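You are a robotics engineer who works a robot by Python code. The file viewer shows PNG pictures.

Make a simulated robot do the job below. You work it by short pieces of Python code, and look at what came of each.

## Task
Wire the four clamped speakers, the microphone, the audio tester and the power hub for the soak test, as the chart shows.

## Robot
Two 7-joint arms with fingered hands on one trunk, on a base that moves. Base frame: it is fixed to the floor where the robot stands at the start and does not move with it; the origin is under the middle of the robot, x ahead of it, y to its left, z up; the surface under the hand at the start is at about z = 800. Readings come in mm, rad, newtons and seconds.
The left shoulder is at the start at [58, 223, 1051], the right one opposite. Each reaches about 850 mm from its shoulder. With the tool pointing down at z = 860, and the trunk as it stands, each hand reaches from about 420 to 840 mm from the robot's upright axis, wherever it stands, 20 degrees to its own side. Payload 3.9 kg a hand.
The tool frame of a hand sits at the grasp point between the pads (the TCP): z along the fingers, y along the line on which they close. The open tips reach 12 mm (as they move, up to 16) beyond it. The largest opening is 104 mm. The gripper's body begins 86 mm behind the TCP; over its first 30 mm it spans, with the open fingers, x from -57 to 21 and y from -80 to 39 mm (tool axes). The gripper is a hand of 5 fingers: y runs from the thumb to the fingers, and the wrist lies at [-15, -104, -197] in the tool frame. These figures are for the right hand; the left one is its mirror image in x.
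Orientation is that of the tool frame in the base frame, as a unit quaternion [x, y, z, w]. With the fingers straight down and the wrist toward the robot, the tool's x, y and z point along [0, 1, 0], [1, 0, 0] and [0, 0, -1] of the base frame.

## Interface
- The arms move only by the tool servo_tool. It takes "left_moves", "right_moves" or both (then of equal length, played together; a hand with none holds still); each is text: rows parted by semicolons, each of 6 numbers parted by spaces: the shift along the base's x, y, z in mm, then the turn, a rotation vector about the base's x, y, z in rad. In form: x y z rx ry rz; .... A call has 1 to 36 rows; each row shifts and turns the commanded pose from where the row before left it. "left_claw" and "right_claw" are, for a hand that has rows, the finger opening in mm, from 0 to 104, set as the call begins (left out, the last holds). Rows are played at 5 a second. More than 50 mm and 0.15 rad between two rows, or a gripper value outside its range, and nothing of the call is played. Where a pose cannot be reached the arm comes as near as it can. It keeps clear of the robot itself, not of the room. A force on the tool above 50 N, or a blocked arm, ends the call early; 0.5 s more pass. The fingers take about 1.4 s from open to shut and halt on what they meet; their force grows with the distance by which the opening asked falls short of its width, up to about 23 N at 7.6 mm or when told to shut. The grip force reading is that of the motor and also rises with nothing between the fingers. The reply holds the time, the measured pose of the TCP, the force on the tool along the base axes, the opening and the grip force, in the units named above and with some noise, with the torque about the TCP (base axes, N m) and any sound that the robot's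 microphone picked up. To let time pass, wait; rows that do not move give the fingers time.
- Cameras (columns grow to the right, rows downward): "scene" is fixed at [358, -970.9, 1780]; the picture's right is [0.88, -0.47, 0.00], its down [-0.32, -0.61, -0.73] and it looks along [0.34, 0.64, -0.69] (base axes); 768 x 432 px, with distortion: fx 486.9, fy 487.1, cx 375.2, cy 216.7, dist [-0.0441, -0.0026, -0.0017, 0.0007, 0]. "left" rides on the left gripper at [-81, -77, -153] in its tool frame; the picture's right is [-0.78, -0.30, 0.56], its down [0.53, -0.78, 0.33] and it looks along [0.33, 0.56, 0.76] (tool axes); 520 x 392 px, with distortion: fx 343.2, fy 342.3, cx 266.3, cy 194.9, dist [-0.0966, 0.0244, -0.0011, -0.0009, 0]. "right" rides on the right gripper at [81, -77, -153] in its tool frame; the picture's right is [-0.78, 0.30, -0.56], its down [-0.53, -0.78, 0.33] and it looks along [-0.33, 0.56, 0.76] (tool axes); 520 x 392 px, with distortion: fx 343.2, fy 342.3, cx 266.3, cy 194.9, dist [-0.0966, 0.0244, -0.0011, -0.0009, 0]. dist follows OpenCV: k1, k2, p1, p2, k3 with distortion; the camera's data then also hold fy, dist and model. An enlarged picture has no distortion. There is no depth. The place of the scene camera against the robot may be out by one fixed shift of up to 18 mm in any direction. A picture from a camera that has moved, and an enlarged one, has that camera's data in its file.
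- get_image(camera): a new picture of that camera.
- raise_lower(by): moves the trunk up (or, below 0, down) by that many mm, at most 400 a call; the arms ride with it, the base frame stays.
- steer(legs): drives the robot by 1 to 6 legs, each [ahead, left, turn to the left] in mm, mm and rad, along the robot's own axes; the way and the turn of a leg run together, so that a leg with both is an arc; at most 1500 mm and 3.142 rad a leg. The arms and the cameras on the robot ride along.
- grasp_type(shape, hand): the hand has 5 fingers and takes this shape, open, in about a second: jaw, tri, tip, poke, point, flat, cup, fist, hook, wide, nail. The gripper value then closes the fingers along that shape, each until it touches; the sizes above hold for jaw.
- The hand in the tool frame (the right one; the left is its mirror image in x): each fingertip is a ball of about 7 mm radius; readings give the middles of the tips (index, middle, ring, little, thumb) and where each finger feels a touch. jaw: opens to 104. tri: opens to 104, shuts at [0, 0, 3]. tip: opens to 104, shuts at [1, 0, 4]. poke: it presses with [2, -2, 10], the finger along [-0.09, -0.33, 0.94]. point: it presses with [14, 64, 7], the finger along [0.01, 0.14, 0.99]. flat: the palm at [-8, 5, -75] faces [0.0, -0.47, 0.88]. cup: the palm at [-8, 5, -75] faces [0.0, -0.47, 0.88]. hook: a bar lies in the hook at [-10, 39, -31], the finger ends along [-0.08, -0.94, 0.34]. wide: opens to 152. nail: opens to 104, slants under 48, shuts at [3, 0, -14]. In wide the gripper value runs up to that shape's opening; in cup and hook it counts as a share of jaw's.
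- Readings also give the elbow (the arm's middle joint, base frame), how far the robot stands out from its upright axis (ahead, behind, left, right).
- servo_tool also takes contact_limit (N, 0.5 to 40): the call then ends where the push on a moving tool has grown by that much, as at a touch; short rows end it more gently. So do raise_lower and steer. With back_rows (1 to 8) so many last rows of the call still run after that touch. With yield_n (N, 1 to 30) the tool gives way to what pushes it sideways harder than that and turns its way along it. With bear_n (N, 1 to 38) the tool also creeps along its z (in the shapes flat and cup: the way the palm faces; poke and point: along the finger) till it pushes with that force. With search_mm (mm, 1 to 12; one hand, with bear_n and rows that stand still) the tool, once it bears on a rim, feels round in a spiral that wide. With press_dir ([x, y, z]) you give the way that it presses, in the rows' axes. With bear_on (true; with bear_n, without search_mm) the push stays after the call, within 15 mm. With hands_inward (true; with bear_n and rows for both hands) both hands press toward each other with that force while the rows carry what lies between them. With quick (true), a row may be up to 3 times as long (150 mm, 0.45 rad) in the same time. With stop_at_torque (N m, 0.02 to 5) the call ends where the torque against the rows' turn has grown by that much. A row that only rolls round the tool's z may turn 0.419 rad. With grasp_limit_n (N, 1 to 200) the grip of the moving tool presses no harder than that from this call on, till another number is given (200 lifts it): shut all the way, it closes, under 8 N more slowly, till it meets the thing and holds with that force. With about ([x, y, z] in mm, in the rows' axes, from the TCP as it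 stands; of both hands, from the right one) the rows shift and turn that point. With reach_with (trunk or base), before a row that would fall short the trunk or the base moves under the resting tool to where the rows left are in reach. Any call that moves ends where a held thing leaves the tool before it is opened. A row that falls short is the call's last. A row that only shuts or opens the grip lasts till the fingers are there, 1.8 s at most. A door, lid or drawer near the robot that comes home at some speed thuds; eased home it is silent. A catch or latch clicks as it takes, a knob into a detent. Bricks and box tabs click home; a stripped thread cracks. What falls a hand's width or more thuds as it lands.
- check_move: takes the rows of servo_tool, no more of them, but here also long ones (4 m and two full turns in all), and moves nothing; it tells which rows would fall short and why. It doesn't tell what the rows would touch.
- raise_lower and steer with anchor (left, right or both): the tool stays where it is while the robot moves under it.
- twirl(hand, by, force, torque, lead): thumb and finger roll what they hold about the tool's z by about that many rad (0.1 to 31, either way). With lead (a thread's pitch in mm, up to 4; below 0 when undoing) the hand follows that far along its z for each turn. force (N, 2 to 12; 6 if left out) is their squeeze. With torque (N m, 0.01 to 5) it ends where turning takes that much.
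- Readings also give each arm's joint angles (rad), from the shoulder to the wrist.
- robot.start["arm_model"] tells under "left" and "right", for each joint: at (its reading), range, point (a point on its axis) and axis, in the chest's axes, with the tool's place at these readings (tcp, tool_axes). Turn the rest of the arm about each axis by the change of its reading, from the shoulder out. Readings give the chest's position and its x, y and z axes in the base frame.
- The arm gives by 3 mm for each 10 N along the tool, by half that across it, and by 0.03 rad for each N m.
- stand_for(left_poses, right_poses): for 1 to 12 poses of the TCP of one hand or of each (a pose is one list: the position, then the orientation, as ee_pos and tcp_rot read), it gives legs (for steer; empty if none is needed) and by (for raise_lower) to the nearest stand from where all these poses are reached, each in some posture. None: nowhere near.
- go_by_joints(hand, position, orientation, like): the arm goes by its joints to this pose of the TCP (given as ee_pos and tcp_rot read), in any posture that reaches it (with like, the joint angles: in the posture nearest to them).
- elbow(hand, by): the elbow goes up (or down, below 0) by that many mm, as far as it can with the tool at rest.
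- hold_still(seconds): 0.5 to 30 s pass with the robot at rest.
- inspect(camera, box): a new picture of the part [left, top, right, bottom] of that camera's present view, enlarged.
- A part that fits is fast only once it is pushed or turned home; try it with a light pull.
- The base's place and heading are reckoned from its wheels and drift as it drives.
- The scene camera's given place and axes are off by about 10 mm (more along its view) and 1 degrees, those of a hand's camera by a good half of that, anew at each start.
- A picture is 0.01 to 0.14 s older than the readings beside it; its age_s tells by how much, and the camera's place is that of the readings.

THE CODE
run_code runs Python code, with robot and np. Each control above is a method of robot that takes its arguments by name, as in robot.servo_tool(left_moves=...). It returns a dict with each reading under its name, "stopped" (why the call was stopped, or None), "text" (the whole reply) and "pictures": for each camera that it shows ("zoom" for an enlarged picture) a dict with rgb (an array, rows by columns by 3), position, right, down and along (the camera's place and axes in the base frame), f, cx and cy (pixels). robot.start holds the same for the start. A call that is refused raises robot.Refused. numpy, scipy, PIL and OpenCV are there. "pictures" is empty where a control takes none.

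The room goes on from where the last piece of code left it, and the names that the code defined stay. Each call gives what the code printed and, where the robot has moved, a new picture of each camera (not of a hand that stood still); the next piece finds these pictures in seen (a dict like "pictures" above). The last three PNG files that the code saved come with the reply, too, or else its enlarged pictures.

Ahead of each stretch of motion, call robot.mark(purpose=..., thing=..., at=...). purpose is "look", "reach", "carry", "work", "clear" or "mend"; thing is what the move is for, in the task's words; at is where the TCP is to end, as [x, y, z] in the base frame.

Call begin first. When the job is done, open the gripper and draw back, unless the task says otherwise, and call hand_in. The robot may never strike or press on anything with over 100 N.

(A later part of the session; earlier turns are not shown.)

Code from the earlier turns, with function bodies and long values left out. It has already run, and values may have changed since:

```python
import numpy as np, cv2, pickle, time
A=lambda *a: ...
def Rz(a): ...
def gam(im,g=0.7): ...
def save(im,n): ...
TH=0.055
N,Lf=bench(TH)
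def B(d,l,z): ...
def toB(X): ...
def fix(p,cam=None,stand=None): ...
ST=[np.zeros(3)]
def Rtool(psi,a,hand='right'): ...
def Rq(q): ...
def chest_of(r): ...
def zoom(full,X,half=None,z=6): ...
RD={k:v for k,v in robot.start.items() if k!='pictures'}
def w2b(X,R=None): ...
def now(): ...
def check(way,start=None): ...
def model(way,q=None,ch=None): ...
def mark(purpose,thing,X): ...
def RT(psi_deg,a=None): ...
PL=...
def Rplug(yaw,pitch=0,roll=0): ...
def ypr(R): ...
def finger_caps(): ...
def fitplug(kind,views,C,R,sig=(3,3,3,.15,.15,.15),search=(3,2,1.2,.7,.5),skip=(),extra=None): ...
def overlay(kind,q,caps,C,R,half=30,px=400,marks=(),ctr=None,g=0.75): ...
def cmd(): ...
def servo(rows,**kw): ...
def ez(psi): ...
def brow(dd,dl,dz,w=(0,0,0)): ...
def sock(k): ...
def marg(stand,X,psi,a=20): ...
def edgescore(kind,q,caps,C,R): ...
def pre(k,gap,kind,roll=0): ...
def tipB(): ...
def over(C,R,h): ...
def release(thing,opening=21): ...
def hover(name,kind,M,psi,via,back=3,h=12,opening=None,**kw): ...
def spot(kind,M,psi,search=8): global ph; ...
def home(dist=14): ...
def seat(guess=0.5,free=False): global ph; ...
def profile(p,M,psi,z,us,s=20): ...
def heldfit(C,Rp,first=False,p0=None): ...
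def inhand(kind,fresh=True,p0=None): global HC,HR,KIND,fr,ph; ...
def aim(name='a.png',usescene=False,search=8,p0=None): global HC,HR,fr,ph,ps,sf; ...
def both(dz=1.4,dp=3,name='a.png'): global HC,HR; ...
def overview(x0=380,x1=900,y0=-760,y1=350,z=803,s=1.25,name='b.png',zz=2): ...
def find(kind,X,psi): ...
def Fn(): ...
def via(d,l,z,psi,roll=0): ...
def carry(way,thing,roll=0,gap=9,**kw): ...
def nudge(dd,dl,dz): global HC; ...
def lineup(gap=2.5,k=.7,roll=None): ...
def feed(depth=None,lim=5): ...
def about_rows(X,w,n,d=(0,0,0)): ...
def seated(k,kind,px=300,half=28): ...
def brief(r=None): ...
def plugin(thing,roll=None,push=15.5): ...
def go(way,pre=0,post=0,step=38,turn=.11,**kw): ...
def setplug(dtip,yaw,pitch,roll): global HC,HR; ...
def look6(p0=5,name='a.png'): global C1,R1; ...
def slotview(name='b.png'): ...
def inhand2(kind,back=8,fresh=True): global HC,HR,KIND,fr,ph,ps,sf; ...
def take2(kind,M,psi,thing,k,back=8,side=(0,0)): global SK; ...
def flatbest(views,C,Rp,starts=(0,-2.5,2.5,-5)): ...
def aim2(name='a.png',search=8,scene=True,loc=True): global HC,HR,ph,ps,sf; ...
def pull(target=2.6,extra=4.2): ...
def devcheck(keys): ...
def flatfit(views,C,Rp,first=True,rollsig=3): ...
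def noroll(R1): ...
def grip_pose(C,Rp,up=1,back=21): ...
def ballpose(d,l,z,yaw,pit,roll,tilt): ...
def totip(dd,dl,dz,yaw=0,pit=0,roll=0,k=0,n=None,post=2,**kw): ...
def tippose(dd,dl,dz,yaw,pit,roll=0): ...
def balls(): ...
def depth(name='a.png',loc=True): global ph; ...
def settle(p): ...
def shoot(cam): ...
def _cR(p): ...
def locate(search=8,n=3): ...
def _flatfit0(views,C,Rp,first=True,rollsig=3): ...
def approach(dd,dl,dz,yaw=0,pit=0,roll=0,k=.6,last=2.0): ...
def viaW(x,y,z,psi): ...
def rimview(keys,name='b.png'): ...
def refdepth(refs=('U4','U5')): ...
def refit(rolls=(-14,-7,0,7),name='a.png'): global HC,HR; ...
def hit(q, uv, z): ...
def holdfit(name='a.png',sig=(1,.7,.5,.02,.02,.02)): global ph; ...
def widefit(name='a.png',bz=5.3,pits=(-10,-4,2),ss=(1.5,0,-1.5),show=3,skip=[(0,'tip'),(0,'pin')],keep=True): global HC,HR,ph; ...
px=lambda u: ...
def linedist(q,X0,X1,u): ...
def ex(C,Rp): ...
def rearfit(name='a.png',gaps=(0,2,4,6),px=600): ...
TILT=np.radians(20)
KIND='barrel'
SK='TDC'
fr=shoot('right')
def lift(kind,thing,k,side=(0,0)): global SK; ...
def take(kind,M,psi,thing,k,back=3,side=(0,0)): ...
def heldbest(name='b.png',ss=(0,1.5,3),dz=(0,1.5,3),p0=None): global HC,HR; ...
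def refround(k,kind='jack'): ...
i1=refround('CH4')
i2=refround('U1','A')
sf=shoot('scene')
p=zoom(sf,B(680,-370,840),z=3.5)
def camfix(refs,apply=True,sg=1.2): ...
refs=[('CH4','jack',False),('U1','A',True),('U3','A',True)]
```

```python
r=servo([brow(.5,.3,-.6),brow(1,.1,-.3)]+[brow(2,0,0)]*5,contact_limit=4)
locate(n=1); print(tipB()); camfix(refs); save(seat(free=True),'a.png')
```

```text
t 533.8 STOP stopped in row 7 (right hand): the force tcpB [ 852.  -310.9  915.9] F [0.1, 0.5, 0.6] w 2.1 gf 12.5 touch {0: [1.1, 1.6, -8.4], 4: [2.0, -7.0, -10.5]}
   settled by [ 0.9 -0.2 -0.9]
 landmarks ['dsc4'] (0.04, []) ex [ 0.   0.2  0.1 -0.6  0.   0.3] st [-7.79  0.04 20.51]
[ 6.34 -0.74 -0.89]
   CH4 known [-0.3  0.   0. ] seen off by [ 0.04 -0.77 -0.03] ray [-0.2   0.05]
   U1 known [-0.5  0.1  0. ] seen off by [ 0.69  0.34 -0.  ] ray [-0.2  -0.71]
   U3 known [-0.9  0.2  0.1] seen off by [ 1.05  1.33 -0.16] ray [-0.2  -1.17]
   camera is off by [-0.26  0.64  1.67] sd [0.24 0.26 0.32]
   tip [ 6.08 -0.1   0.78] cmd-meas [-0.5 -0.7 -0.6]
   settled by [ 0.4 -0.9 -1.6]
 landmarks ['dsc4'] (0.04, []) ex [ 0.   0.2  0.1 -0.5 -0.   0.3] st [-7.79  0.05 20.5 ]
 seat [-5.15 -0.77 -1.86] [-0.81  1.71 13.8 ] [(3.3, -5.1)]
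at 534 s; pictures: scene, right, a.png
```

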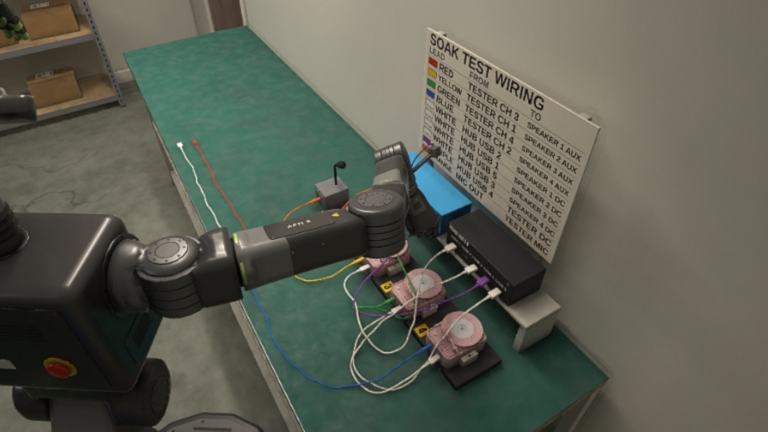

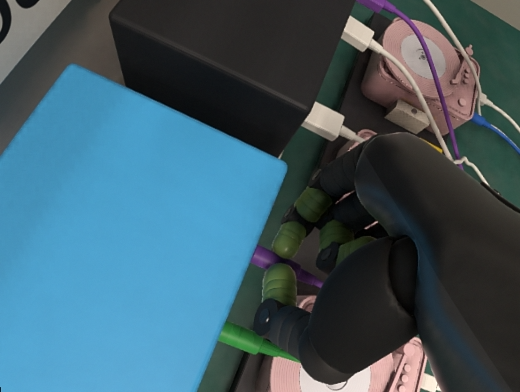

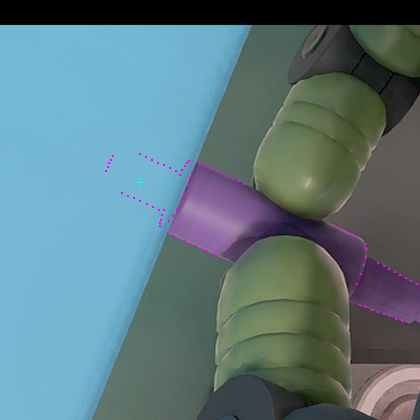

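```python
r=servo([brow(3.2,0.1,0)]*4+[np.zeros(6)],right_claw=0,grasp_limit_n=200)
def rearfit2(name='a.png',gaps=(0,2,4,6),px=520,top=30):
    ph=zoom(fr,sock(SK)-N*24,z=5); q=fix(ph); caps=finger_caps(); out=[]
    caps2=caps+[(sock(SK)+B(7,-40,top),sock(SK)+B(7,40,top),7.0),(sock(SK)+B(17,-40,top),sock(SK)+B(17,40,top),9)]
    def ex(C,Rp):
        X=C+Rp[:,0]*((sock(SK)-C)@N)-sock(SK); return [X@Lf/1,X[2]/.4]
    for g in gaps:
        Rp=Rplug(TH,0,0)
        try: C,R1,inf=fitplug(KIND,[(q,caps2)],sock(SK)-Rp[:,0]*g,Rp,sig=(3,1.5,1.5,.01 if PL[KIND]['round'] else .08,.04,.1),search=(2,1.2,.7,.5),extra=ex,skip=[(0,'tip'),(0,'pin'),(0,'front')])
        except Exception: continue
        out.append((edgescore(KIND,q,caps2,C,R1),C,R1))
    out.sort(key=lambda o:-o[0]); _,C,R1=out[0]
    print(' front',(toB(C)-toB(sock(SK))).round(1),'ypr',ypr(Rz(-TH)@R1).round(1),'balls',balls().round(1),[(round(o[0],1),round(float((o[1]-sock(SK))@N),1)) for o in out])
    save(overlay(KIND,q,caps2,C,R1,24,px,[sock(SK)],ctr=sock(SK)-N*20,g=.6),name)
locate(n=1); rearfit2()
```

```text
t 535.1  tcpB [ 861.9 -310.4  916.7] F [-9.2, -0.3, 0.7] w 2.3 gf 23.6 touch {0: [0.7, 2.3, -7.6], 4: [-0.4, -7.3, -9.9]}
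    heard: snap
    off the command by [-2.88  0.02  0.8 ] [-0.27  5.66  2.7 ]
   settled by [-1.  -0.1  0.3]
 landmarks ['dsc4'] (0.09, []) ex [-0.3  0.3  0.3 -1.  -1.3 -0. ] st [-7.79  0.04 20.54]
 front [0.3 0.  0. ] ypr [ 1.1  0.1 -0. ] balls [-12.2  -1.7   4.5] [(4.0, 0.3), (4.0, 0.3), (2.6, -3.6), (2.2, -5.6)]
at 535 s; pictures: scene, right, a.png
```

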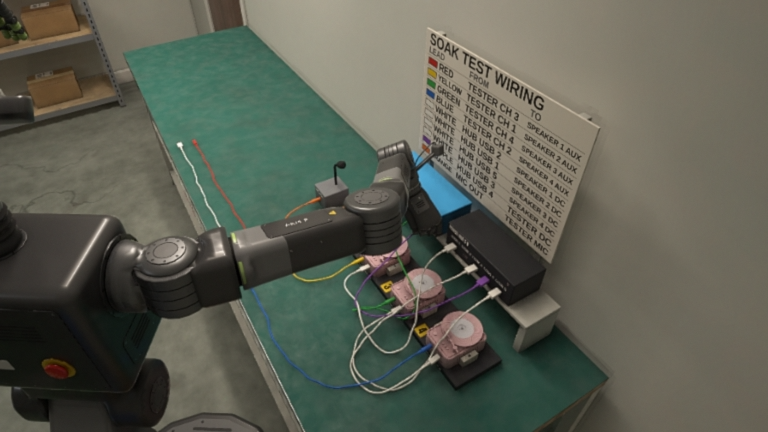

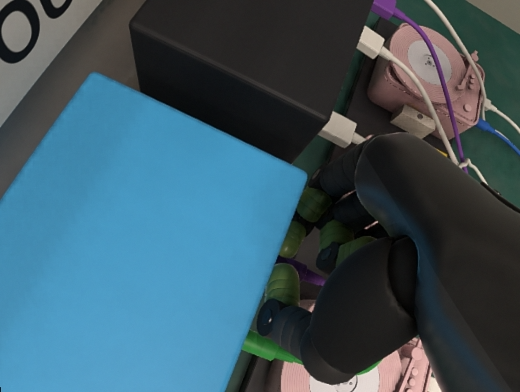

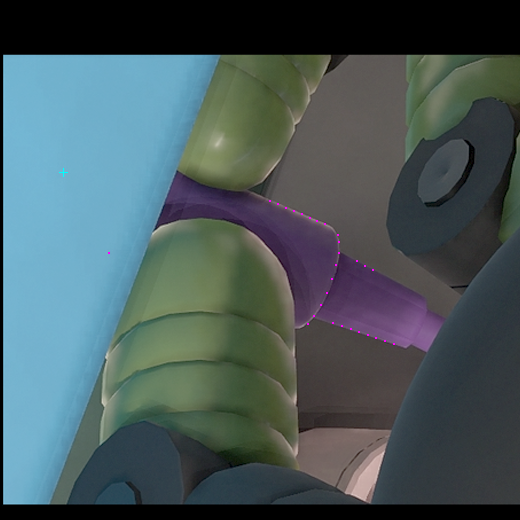

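```python
mark('work','purple lead barrel plug in tester DC (light pull)',now()[0]-N*3)
pull(extra=3.4); locate(n=1); rearfit2()
Mb=A(426,-125,805)
for pb in (92,86):
    R=RT(pb); w=[(over(B(700,-290,0),RT(15),170),RT(15)),(over(A(530,-180,0),RT(55),110),RT(55)),(over(Mb,R,45),R),(over(Mb,R,-2),R)]
    print(pb,check(w,cmd()).split('\nright fingertips')[0]); model(w)
```

```text
t 536.6  tcpB [ 855.3 -311.3  914.6] F [-1.25, -1.39, -0.97] w 2.5 gf 16.0 touch {0: [13.3, 0.9, -6.6], 4: [5.4, -7.0, -9.8]}
    off the command by [-2.52 -1.39 -1.61] [ 1.39  7.12 -9.1 ]
t 537.8  tcpB [ 856.4 -309.3  915.8] F [2.58, -0.11, -0.34] w 1.9 gf 22.8 touch {0: [4.3, 1.8, -7.9], 4: [3.9, -6.9, -8.8]}
   pull 2.6 N
 landmarks ['dsc4'] (0.05, []) ex [-0.1 -0.2 -0.   0.6 -0.2 -0.4] st [-7.79  0.02 20.56]
 front [-0.2  0.  -0. ] ypr [-2.7  0.6  0. ] balls [-16.5  -1.6   3. ] [(3.7, -0.2), (3.7, -0.1), (3.0, -1.0), (2.9, -0.8)]
92 every row is in reach
   [ 716. -254.  964.] [ 1.7   1.22 -1.95  1.86 -2.    1.92 -0.04] err 0.0 margin 0.09 elbow [ 625. -479. 1224.]
   [ 532. -178.  904.] [ 1.64  0.85 -2.17  2.3  -2.2   1.81  0.18] err 0.0 margin 0.19 elbow [ 619. -360. 1217.]
   [ 426. -122.  839.] [ 1.46  0.58 -2.28  2.29 -2.63  1.7  -0.02] err 0.0 margin 0.23 elbow [ 584. -281. 1167.]
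   [ 426. -122.  792.] [ 1.33  0.56 -2.29  2.16 -2.73  1.66 -0.02] err 0.0 margin 0.14 elbow [ 577. -283. 1132.]
86 every row is in reach
   [ 716. -254.  964.] [ 1.7   1.22 -1.95  1.86 -2.    1.92 -0.04] err 0.0 margin 0.09 elbow [ 625. -479. 1224.]
   [ 532. -178.  904.] [ 1.64  0.85 -2.17  2.3  -2.2   1.81  0.18] err 0.0 margin 0.19 elbow [ 619. -360. 1217.]
   [ 427. -122.  839.] [ 1.49  0.51 -2.3   2.26 -2.51  1.72  0.11] err 0.0 margin 0.26 elbow [ 574. -261. 1175.]
   [ 427. -122.  792.] [ 1.36  0.49 -2.3   2.14 -2.61  1.68  0.1 ] err 0.0 margin 0.25 elbow [ 567. -264. 1137.]
at 538 s; pictures: scene, right, a.png
```

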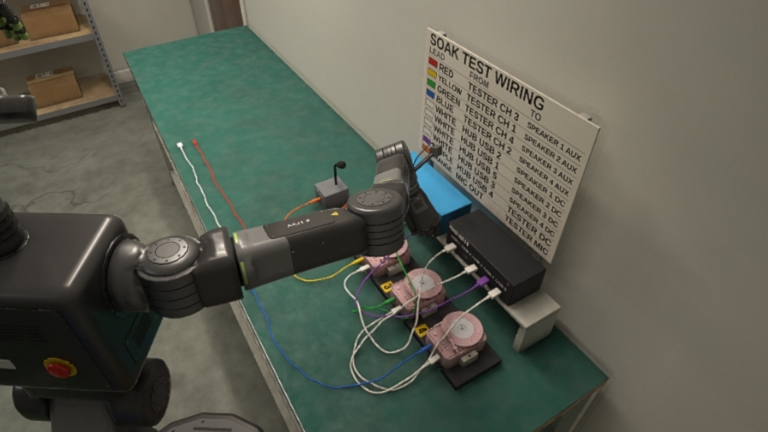

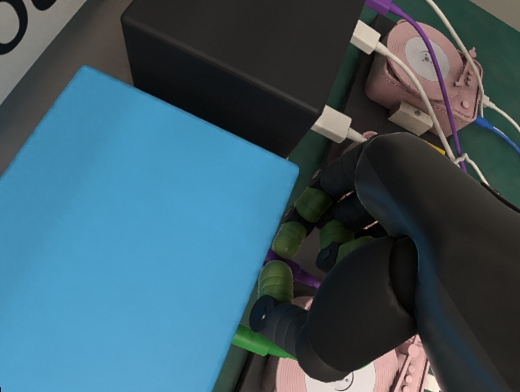

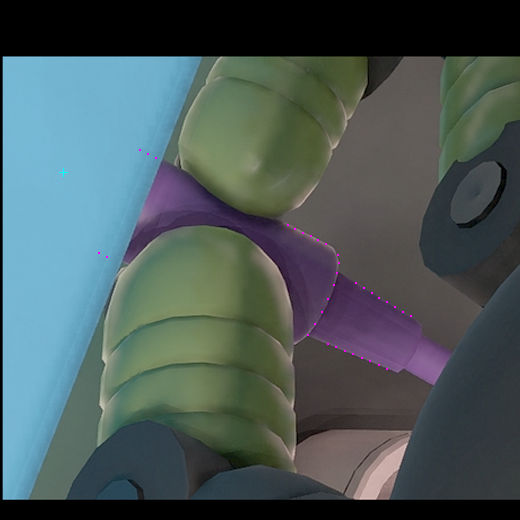

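```python
release('purple lead barrel plug',20)
P0,R0=cmd(); pb=91
hover('blue lead free plug','jack',Mb,pb,[(P0+B(-45,0,22),R0),(over(B(690,-290,0),RT(17),165),RT(17)),(over(A(530,-180,0),RT(55),110),RT(55))],back=5,h=22)
Mb,pb=spot('jack',Mb,pb)
```

```text
t 539.1  tcpB [ 852.8 -310.3  935.4] F [-0.2, 0.1, -0.6] w 19.7 gf 0.2 touch None
t 543.7  tcpB [ 421.9 -147.   816.6] F [-1.0, 0.0, -0.3] w 19.9 gf 0.0 touch None
    off the command by [2.28 1.82 0.82] [-3.89  1.89  0.57]
   settled by [-1.6 -0.9 -2.4]
 landmarks ['f11', 'f20', 'l2'] (0.27, []) ex [ 0.6 -0.1  0.1  0.2  1.3  0.8] st [-7.75 -0.03 20.56]
lying jack mid [ 427.84 -130.16  804.86] B [ 420.74 -151.54  804.86] ypr [96.18 -0.67 -0.01] {'sd': array([0.13, 0.08, 0.29, 1.15, 0.79, 0.35]), 'n': array([100]), 'med': 0.11}
at 544 s; pictures: scene, right, a.png
```

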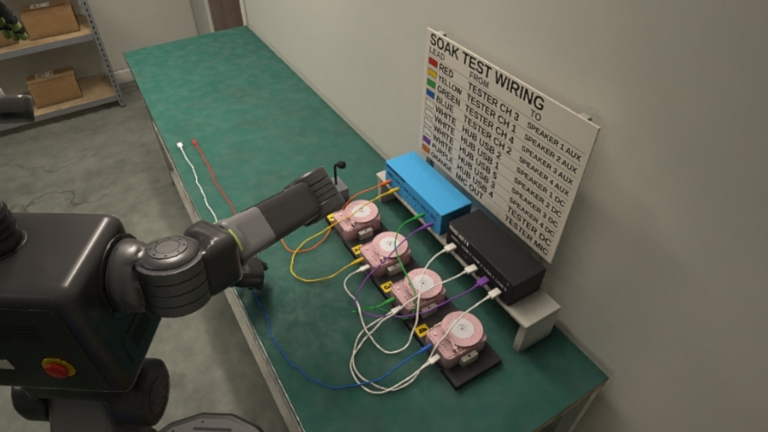

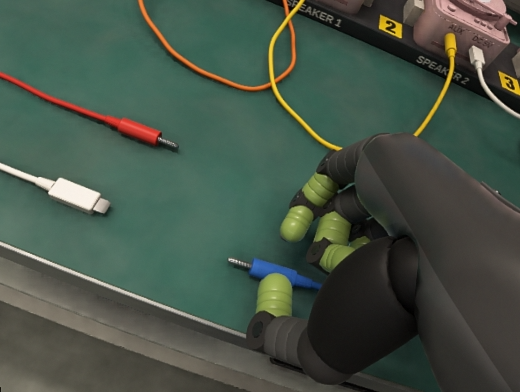

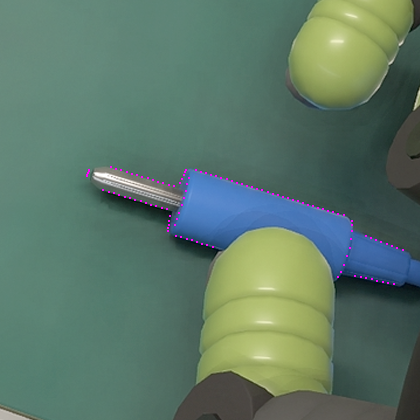

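```python
save(np.hstack([seated('TDC','barrel'),seated('D2','C'),seated('A2','jack')]),'c.png')
R=RT(94); w=[(over(Mb-ez(94)*6,R,-3),R)]; t=check(w,cmd()).split('\nright fingertips')[0]; print(t); model(w)
KIND='jack'; SK='CH2'
w+=[(over(Mb,R,30),R),via(500,-215,875,75,2),via(600,-250,925,40,8),via(700,-215,955,10,13),via(790,-193,941,3,14),pre('CH2',9,'jack',14),pre('CH2',-26,'jack',14)]
t2=check(w,cmd()).split('\nright fingertips')[0]; print(t2); model(w)
if t.startswith('every') and t2.startswith('every'):
    take('jack',Mb,94,'blue lead plug to tester CH 2','CH2',back=6,side=(6,-8)); heldbest(ss=(-1.5,0,1.5),dz=(-1.5,0,1.5,3))
```

```text
TDC gap 0.9 [-0.28  0.72  0.  ] [0.9, 0.8, 2.8]
D2 gap 0.0 [-0.33 -1.65  0.94] [0.0, 3.4, 6.6]
A2 gap -0.3 [ 0.95  0.04 -0.  ] [-0.3, -0.3, 3.9]
every row is in reach
   [ 429. -134.  791.] [ 1.3   0.62 -2.28  2.2  -2.81  1.66 -0.07] err 0.0 margin 0.06 elbow [ 583. -302. 1126.]
every row is in reach
   [ 429. -134.  791.] [ 1.3   0.62 -2.28  2.2  -2.81  1.66 -0.07] err 0.0 margin 0.06 elbow [ 583. -302. 1126.]
   [ 428. -128.  824.] [ 1.38  0.64 -2.25  2.27 -2.73  1.69 -0.09] err 0.0 margin 0.13 elbow [ 588. -300. 1148.]
   [ 508. -206.  865.] [ 1.33  1.06 -2.01  2.41 -2.58  1.77 -0.23] err 0.0 margin 0.10 elbow [ 621. -430. 1163.]
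   [ 600. -231.  915.] [ 1.44  1.27 -1.79  2.24 -2.14  1.78 -0.11] err 0.0 margin 0.23 elbow [ 619. -493. 1195.]
   [ 693. -183.  945.] [ 1.64  1.12 -1.85  1.73 -1.83  1.75  0.02] err 0.0 margin 0.26 elbow [ 625. -444. 1220.]
   [ 782. -154.  931.] [ 1.59  0.97 -1.83  1.25 -1.8   1.65 -0.17] err 0.0 margin 0.35 elbow [ 622. -395. 1211.]
   [ 841. -148.  916.] [ 1.51  0.85 -1.79  0.87 -1.82  1.58 -0.4 ] err 0.0 margin 0.43 elbow [ 615. -357. 1194.]
   [ 876. -147.  916.] [ 1.47  0.73 -1.75  0.55 -1.83  1.53 -0.6 ] err 0.0 margin 0.48 elbow [ 602. -320. 1182.]
t 545.3  tcpB [ 422.2 -153.8  793.5] F [0.14, 0.52, 2.12] w 21.1 gf 0.1 touch {0: [-2.9, 19.7, -7.4], 4: [-1.9, -19.5, -7.3]}
    pinch off target [0.91 0.79 0.64]
t 547.2  tcpB [ 422.1 -153.9  793.3] F [-0.03, -0.05, 2.53] w 5.4 gf 3.2 touch {0: [1.5, 3.7, -10.6], 4: [1.9, -7.3, -12.7]}
    [3.9, 8.0, -14.9] [3.5, -12.2, -16.1]
t 548.6  tcpB [ 426.6 -161.8  823. ] F [0.7, 0.0, -0.2] w 4.8 gf 5.8 touch {0: [2.1, 3.2, -11.6], 4: [3.1, -6.3, -13.0]}
   settled by [-0.5 -0.7 -1.1]
in hand [17.44 -2.21 -2.26] mid [ 5.01 -0.81 -5.81] ypr vs nominal [ 6.2   4.04 -0.44] {'sd': array([0.35, 0.09, 0.76, 0.58, 1.38, 0.63]), 'n': array([91]), 'med': 0.56}
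   4.45 front [18.7 -1.7 -3. ] mid [ 6.6 -0.7 -7.4] [ 4.3  0.  -0.4] [98] 0.56
   4.45 front [18.7 -1.7 -3. ] mid [ 6.5 -0.7 -7.4] [ 4.3  0.  -0.4] [98] 0.55
   4.45 front [18.6 -1.5 -2.6] mid [ 6.4 -0.5 -7.1] [ 4.3 -0.1 -0.4] [98] 0.58
   4.45 front [18.5 -1.5 -2.6] mid [ 6.4 -0.5 -7. ] [ 4.3 -0.2 -0.4] [98] 0.58
at 549 s; pictures: scene, right, c.png, b.png
```

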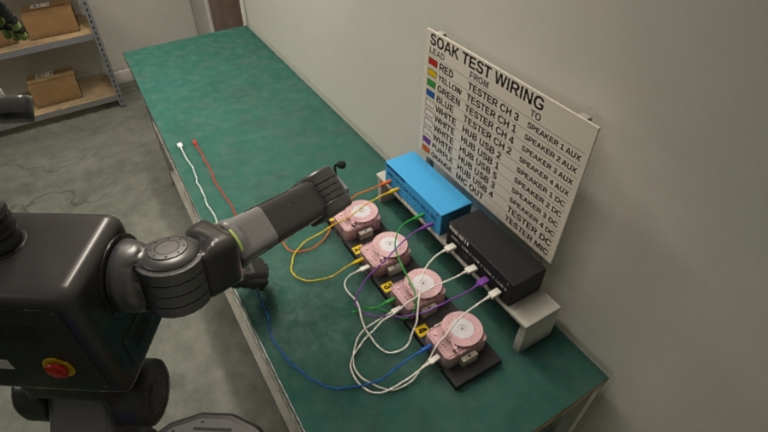

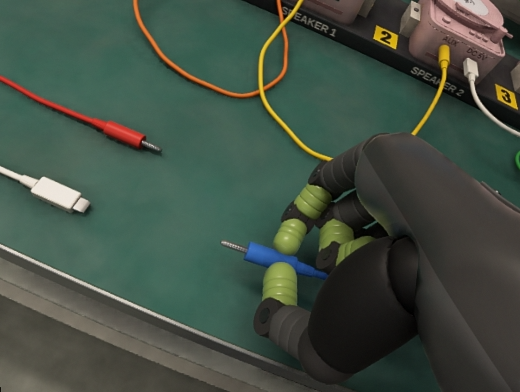

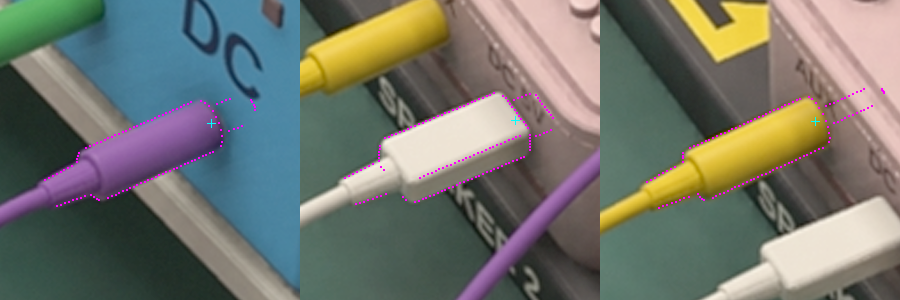

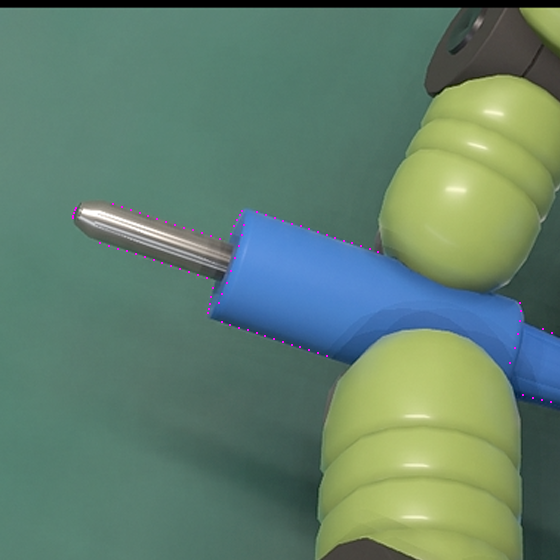

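```python
HR=Rtool(0,TILT).T@Rplug(np.radians(1),np.radians(2)); HC=A(6.5,-.8,-7.4)+13*HR[:,0]
carry([via(490,-205,870,78,2),via(590,-245,925,42,8),via(700,-215,955,10,13),via(790,-193,941,3,14)],'blue lead plug to tester CH 2',roll=14,gap=8)
aim(usescene=False)
```

```text
every row is in reach
t 553.5  tcpB [ 832.  -189.8  916.5] F [0.19, 0.15, -0.24] w 3.7 gf 6.1 touch {0: [2.8, 2.7, -10.6], 4: [2.9, -6.0, -11.8]}
   settled by [-0.1  1.6 -0.5]
 landmarks ['dsc3'] (0.13, []) ex [-0.5 -0.5  0.   1.2 -1.2 -1. ] st [-7.74 -0.04 20.58]
 hand only: tip [-8.39  2.5   0.12] ypr [ 3.28  1.85 13.9 ] {'sd': array([0.09, 0.15, 0.78, 0.57, 0.94, 0.44]), 'n': array([96]), 'med': 0.15}
 in hand [19.53 -2.43 -4.05] [ 4.01  2.93 -0.13] cmd-meas [ 0.8  -0.39  1.57]
at 554 s; pictures: scene, right, a.png
```

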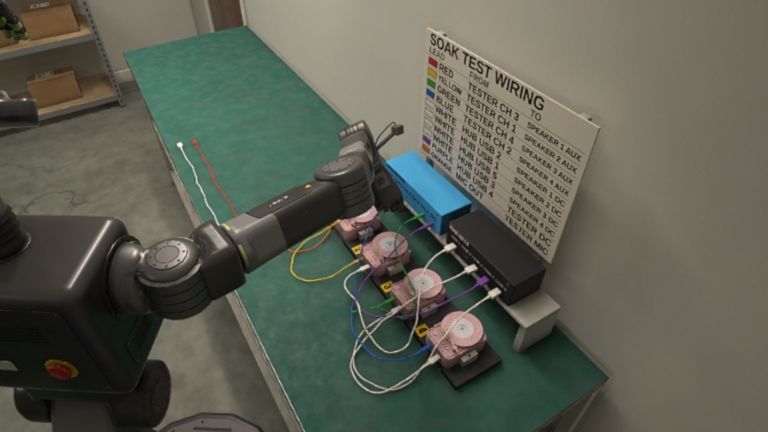

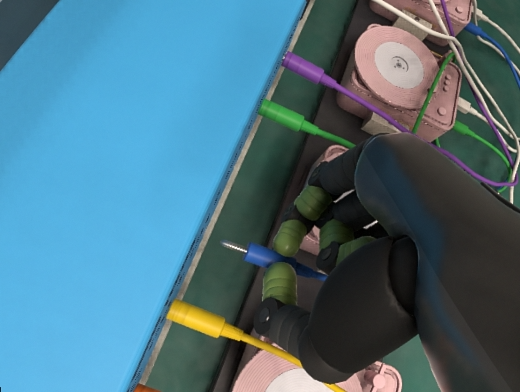

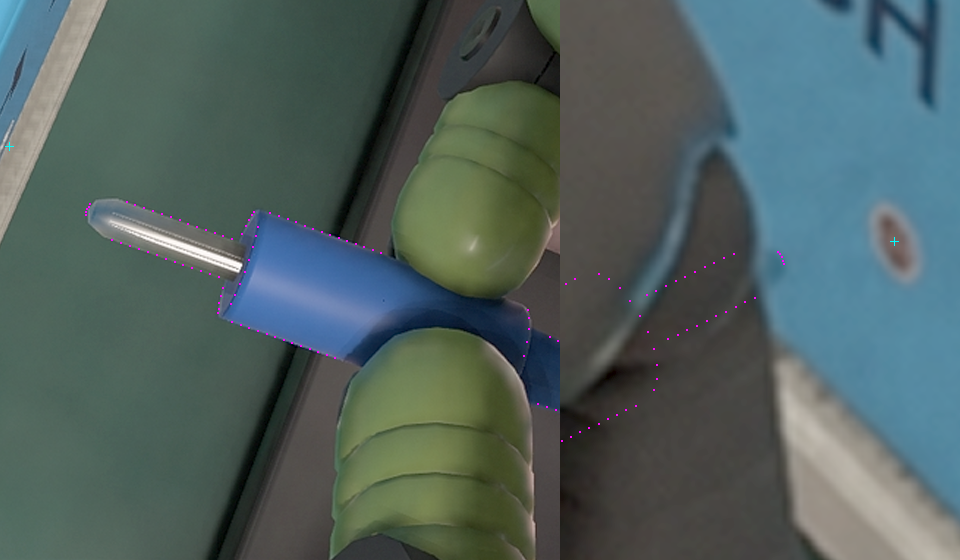

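```python
refs=[('CH1','jack',False),('CH4','jack',False),('TDC','barrel',False)]
camfix(refs)
save(np.hstack([seated('TDC','barrel'),seated('CH4','jack')]),'c.png')
```

```text
CH1 known [-0.3  0.   0. ] seen off by [0.64 0.77 0.03] ray [-0.05  0.04]
   CH4 known [-0.3 -0.   0. ] seen off by [ 0.6  -0.06  0.02] ray [-0.05 -0.65]
   TDC known [-0.3  0.   0. ] seen off by [-0.14  1.1  -0.12] ray [-0.05 -0.89]
   camera is off by [-0.35 -0.57  0.1 ] sd [0.23 0.26 0.41]
   tip [-8.73  1.93  0.22] cmd-meas [1.1 0.2 1.5]
TDC gap 0.9 [-0.23  0.72  0.  ] [0.9, 0.9, 2.8]
CH4 gap -0.3 [ 0.63  0.09 -0.  ] [-0.3, -0.3, 1.9]
at 554 s; pictures: c.png
```

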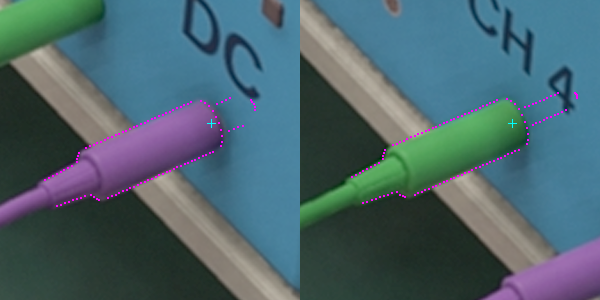

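```python
a=zoom(fr,(sock('TDC')+sock('CH4'))/2-N*10,z=4.5); b_=zoom(fr,sock('TDC')-N*3,z=6)
save(np.hstack([cv2.resize(gam(x['rgb'],.7),(780,588),interpolation=cv2.INTER_CUBIC) for x in (a,b_)]),'a.png')
```

```text
at 554 s; pictures: a.png
```

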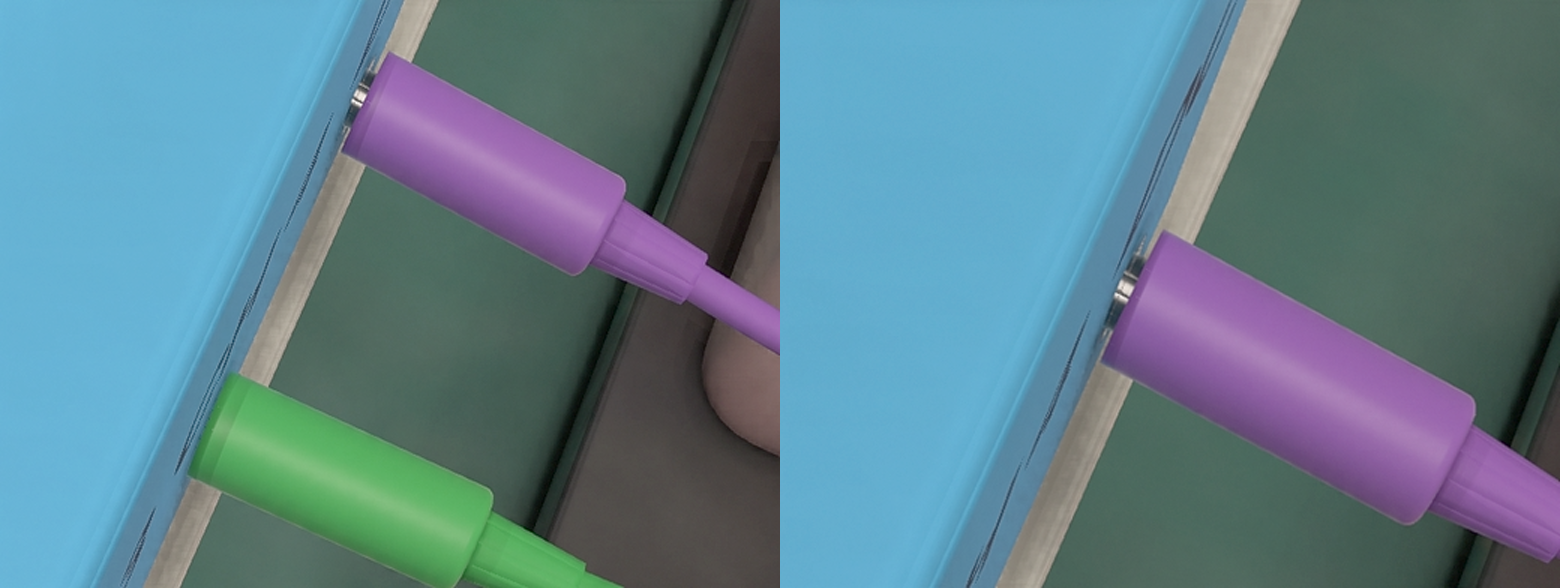

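```python
mark('work','blue lead plug into tester CH 2',pre(SK,-14,'jack',14)[0])
approach(-2.5,0,0.1,yaw=.5,pit=1,roll=14,k=1,last=2.5)
aim(); camfix(refs[:2])
```

```text
t 554.4  tcpB [ 838.1 -189.6  916.2] F [0.1, 0.3, 0.5] w 3.7 gf 5.5 touch {0: [2.5, 2.3, -11.5], 4: [3.3, -6.1, -11.8]}
   settled by [-1.9 -1.4 -1.3]
 landmarks ['dsc3'] (0.11, []) ex [-0.5 -0.2  0.1  0.4 -1.4 -0.7] st [-7.73 -0.05 20.6 ]
 hand only: tip [-3.88 -1.7  -1.41] ypr [ 0.25  1.01 14.23] {'sd': array([0.11, 0.14, 0.78, 0.57, 0.95, 0.44]), 'n': array([96]), 'med': 0.14}
 in hand [19.61 -2.56 -4.21] [ 4.05  2.89 -0.13] cmd-meas [1.43 1.58 1.74]
   CH1 known [-0.3  0.   0. ] seen off by [ 0.8  -0.82 -0.  ] ray [-0.1   0.07]
   CH4 known [-0.3  0.   0. ] seen off by [ 0.7  -0.78  0.01] ray [-0.1  -0.63]
   camera is off by [-0.71  0.78  0.02] sd [0.28 0.25 0.54]
   tip [-4.59 -0.92 -1.39] cmd-meas [2.1 0.8 1.7]
at 554 s; pictures: scene, right, a.png
```

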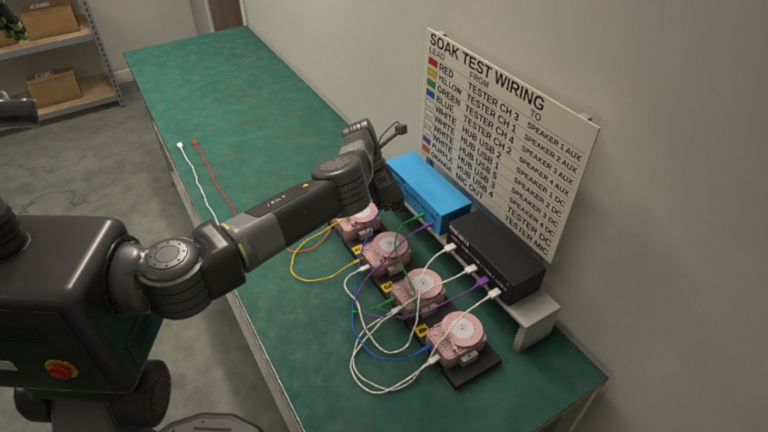

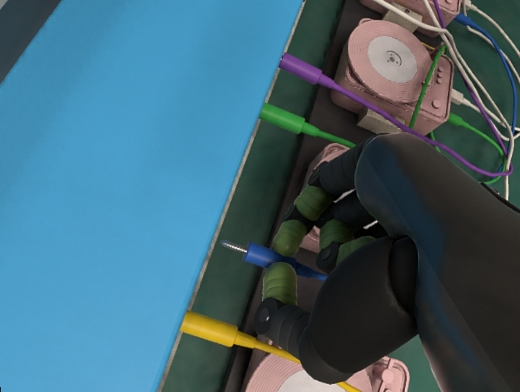

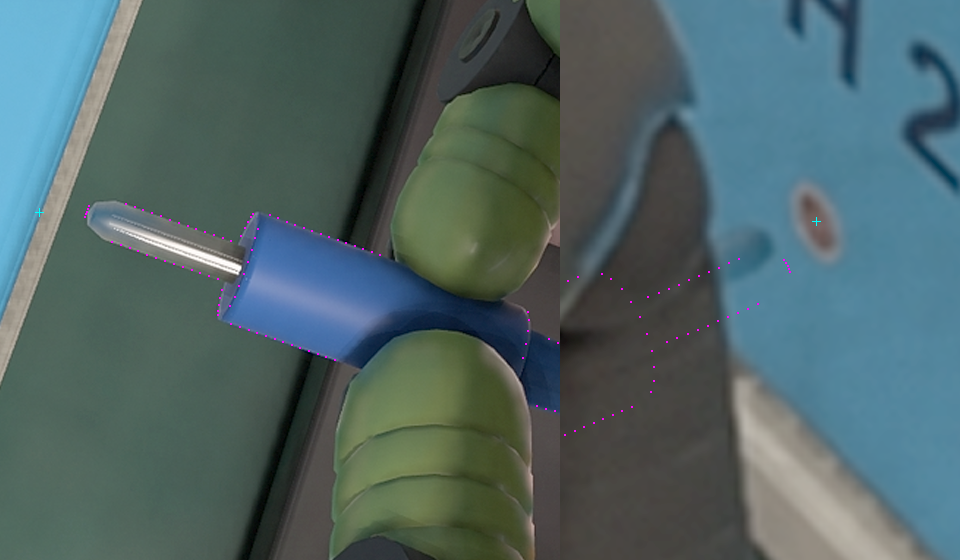

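```python
nudge(0,.3,1.6)
r=servo([brow(1.5,.3,0),brow(1.5,0,0)]+[brow(2.2,0,0)]*7,contact_limit=4)
locate(n=1); print(tipB()); rearfit2(gaps=(2,5,8,11,14))
```

```text
tip [-4.59 -0.62  0.21]
t 556.5 STOP stopped in row 8 (right hand): the force tcpB [ 849.7 -188.5  915.2] F [0.2, 0.5, -0.6] w 2.9 gf 12.2 touch {0: [5.5, 2.7, -9.2], 4: [4.7, -5.8, -10.1]}
   settled by [-1.2 -0.7 -1.2]
 landmarks ['dsc3'] (0.1, []) ex [-0.2 -0.5 -0.1  1.4 -0.3 -0.7] st [-7.73 -0.07 20.61]
[ 8.1  -0.03 -0.19]
 front [-5.3 -0.2 -0.3] ypr [ 0.4  2.1 -0. ] balls [-24.8  -1.4   2.3] [(3.6, -5.3), (3.3, -5.2), (3.2, -5.2), (3.2, -2.8), (1.7, -14.2)]
at 557 s; pictures: scene, right, a.png
```

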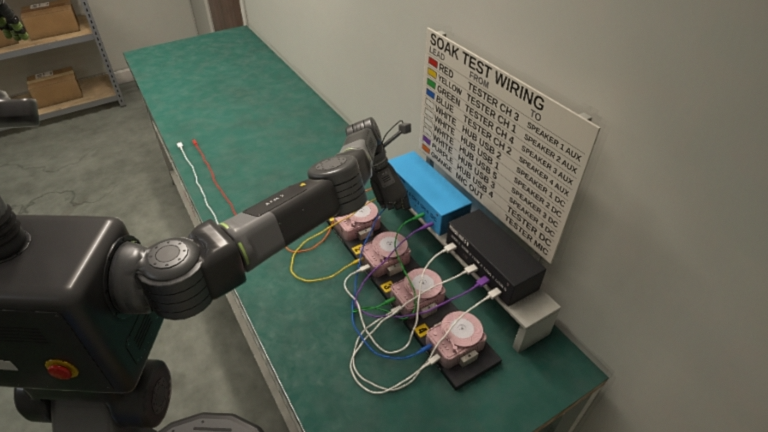

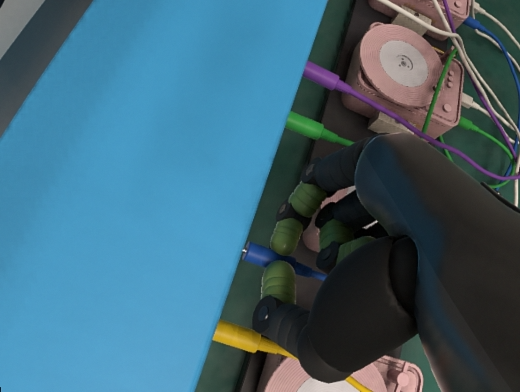

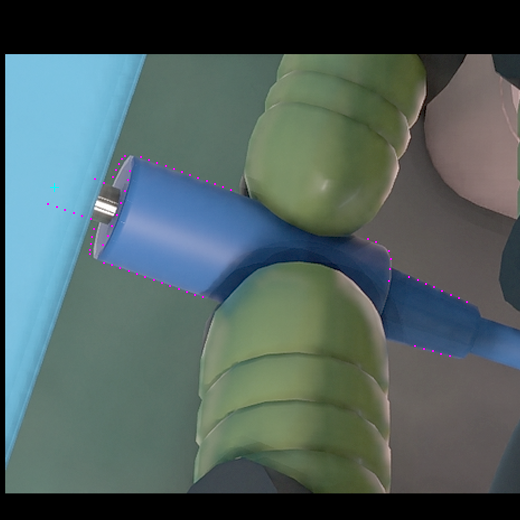

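```python
r=servo([brow(3.2,0,0)]*4+[np.zeros(6)],right_claw=0,grasp_limit_n=200)
locate(n=1); rearfit2()
```

```text
t 557.7  tcpB [ 858.  -188.5  916.7] F [-7.1, 0.3, 1.0] w 2.2 gf 22.6 touch {0: [-0.5, 4.5, -7.7], 4: [-0.4, -6.2, -8.9]}
    off the command by [-4.49 -0.08  1.5 ] [-1.82  3.99  0.18]
   settled by [-1.1 -1.5 -0.3]
 landmarks ['dsc3'] (0.07, []) ex [ 0.   0.4  0.1 -1.1 -0.   0.5] st [-7.73 -0.06 20.61]
 front [-4.4 -0.  -0.1] ypr [-2.1  0.9  0. ] balls [-17.1  -1.    4.2] [(3.0, -4.4), (3.0, -4.4), (2.8, -2.0), (2.6, -0.1)]
at 558 s; pictures: scene, right, a.png
```

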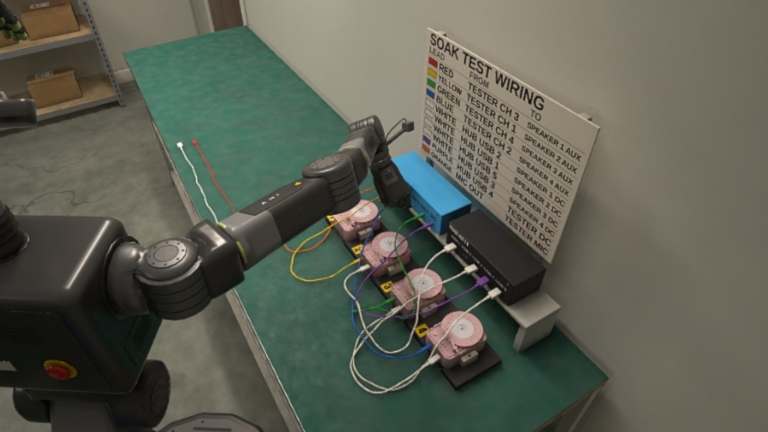

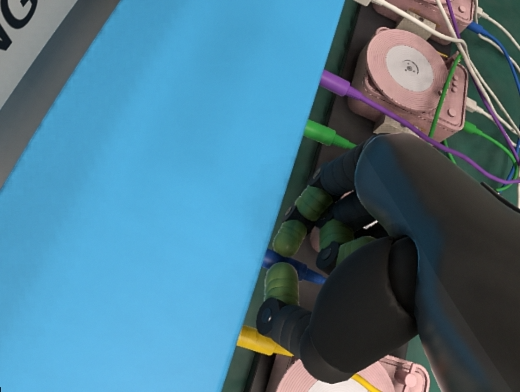

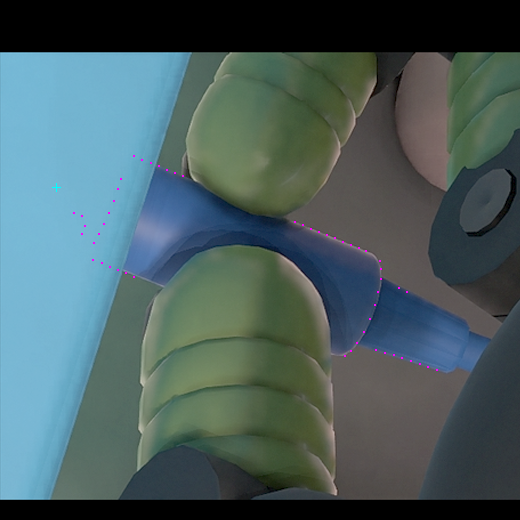

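```python
e=toB(cmd()[0]-now()[0]); b0=balls(); print(e,b0)
mark('mend','blue lead plug in CH 2 (pads slid; grip behind its shoulder)',now()[0]+B(-21,0,-2))
d=A(-38.2,-1.2,2.2)-b0-e*A(1,.5,.5)
servo([brow(-3.5,0,0),np.zeros(6),brow((d[0]+3.5)*.3,0,0),brow((d[0]+3.5)*.4,d[1]*.5,d[2]*.5),brow((d[0]+3.5)*.3,d[1]*.5,d[2]*.5),np.zeros(6)],right_claw=13)
locate(n=1); camfix(refs[:2]); rearfit2(gaps=(3,5,7))
```

```text
[ 5.81  0.97 -1.01] [-17.05  -1.     4.24]
t 559.4  tcpB [ 833.5 -190.1  913.8] F [-0.6, 0.2, -1.0] w 13.7 gf 0.1 touch None
   settled by [-0.1 -1.5 -0.8]
 landmarks ['dsc3'] (0.04, []) ex [-0.2  0.1  0.1 -0.4 -0.5 -0.1] st [-7.73 -0.05 20.62]
   CH1 known [-0.3  0.   0. ] seen off by [ 0.79 -1.04 -0.01] ray [-0.09  0.07]
   CH4 known [-0.3  0.   0. ] seen off by [ 0.64 -0.94 -0.01] ray [-0.09 -0.64]
   camera is off by [-0.67  0.98  0.08] sd [0.28 0.25 0.53]
   tip [-7.95 -0.65 -1.68] cmd-meas [2.7 1.3 0.8]
 front [-4.4 -0.9 -0.1] ypr [-0.3  1.2  0. ] balls [-40.9  -2.    0.9] [(4.8, -4.4), (4.8, -4.4), (3.4, -8.0)]
at 559 s; pictures: scene, right, a.png
```

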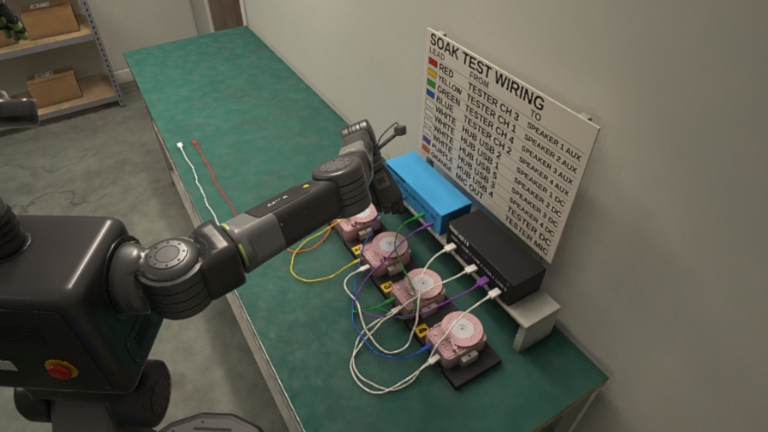

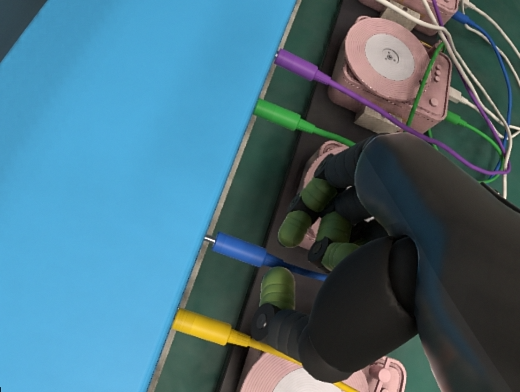

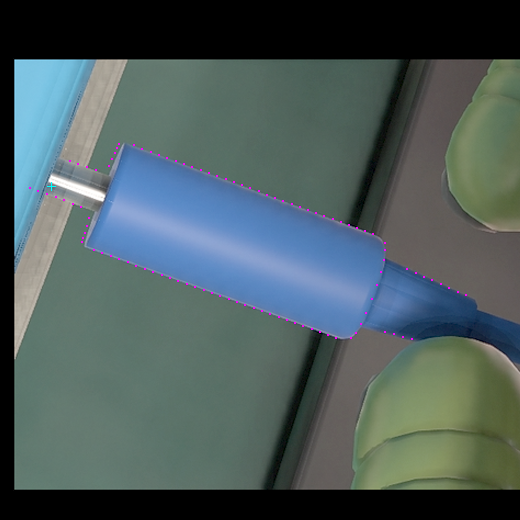

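```python
mark('work','blue lead plug into tester CH 2',now()[0]+N*10)
servo([brow(.5,1.1,.3),np.zeros(6),np.zeros(6),np.zeros(6)],right_claw=0,grasp_limit_n=13)
print(balls())
r=servo([brow(3.4,0,0)]*4+[np.zeros(6)],right_claw=0,grasp_limit_n=200)
locate(n=1); rearfit2()
```

```text
t 560.8  tcpB [ 834.1 -189.3  913.9] F [-0.7, -0.17, 0.03] w 0.0 gf 13.3 touch {0: [4.4, 0.2, -9.9], 4: [5.4, -5.2, -10.4]}
[-39.67  -0.87   1.94]
t 562.2  tcpB [ 841.3 -189.4  915. ] F [-14.1, -0.5, 0.7] w 0.0 gf 22.8 touch {0: [4.9, -0.2, -9.4], 4: [2.1, -3.7, -9.6]}
    heard: snap
    off the command by [-8.33 -1.62  1.03] [-3.36  6.8  -3.73]
   settled by [ 0.9  0.5 -0. ]
 landmarks ['dsc3'] (0.05, []) ex [-0.1 -0.2 -0.   0.6 -0.3 -0.3] st [-7.73 -0.06 20.62]
 front [-0.3  0.4 -0.1] ypr [ 0.4  0.9 -0. ] balls [-31.2  -0.7   3.1] [(4.8, -0.3), (4.2, -2.0), (3.6, -4.0), (3.3, -5.9)]
at 562 s; pictures: scene, right, left, a.png
```

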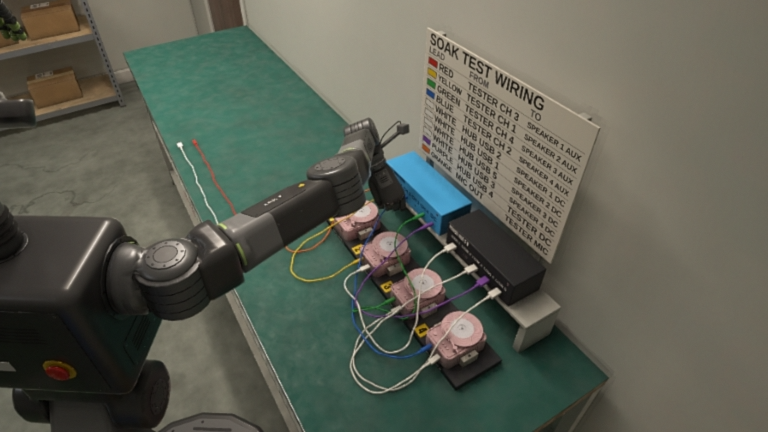

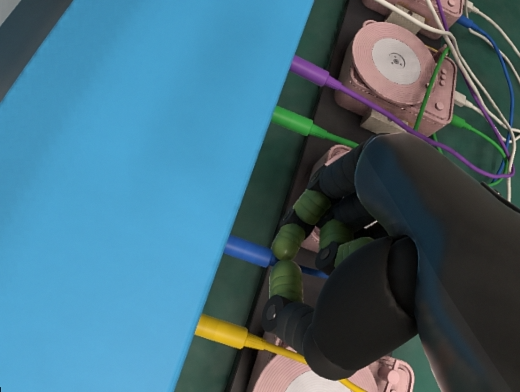

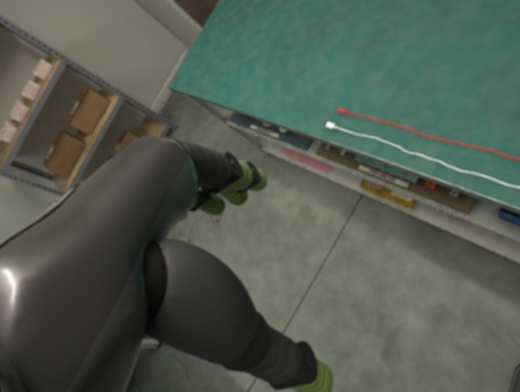

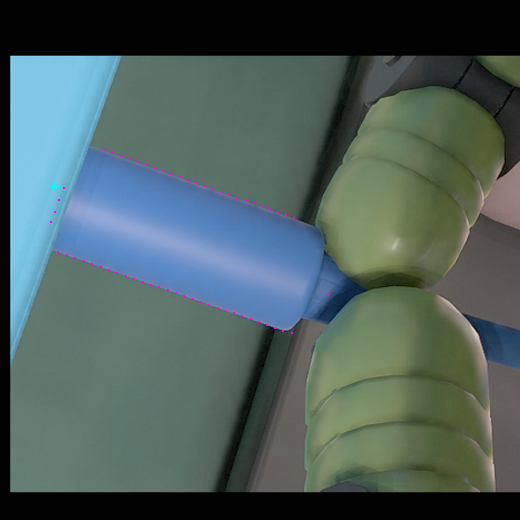

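```python
mark('work','blue lead plug in CH 2 (light pull)',now()[0]-N*3)
pull(target=2.3,extra=3.4); locate(n=1); rearfit2()
print(marg((82,-75,.65),A(480,-19,805),-88))
print(RD['robot x, y, heading'],ST[-1],chest_of(RD))
```

```text
t 563.4  tcpB [ 840.6 -189.7  914.6] F [4.78, 1.37, -0.17] w 0.0 gf 23.2 touch {0: [5.8, -0.7, -9.4], 4: [4.0, -4.8, -9.0]}
   pull 4.8 N
   settled by [ 0.7 -1.1  0.3]
 landmarks ['dsc3'] (0.09, []) ex [ 0.   0.4  0.2 -1.3 -0.1  0.5] st [-7.73 -0.05 20.62]
 front [ 1.3  0.  -0.1] ypr [ 0.6  1.3 -0. ] balls [-32.7  -1.8   2.7] [(4.9, 1.3), (4.0, -2.0), (3.4, -4.0), (3.3, -6.0)]
0.4487993757200608
[101.0, -334.5, 1.04] [-7.73 -0.05  0.02] (array([  88.4, -353.2, 1210.9]), array([[ 0.51, -0.86,  0.01],
       [ 0.86,  0.51,  0.02],
       [-0.02,  0.  ,  1.  ]]))
at 563 s; pictures: scene, left, a.png
```

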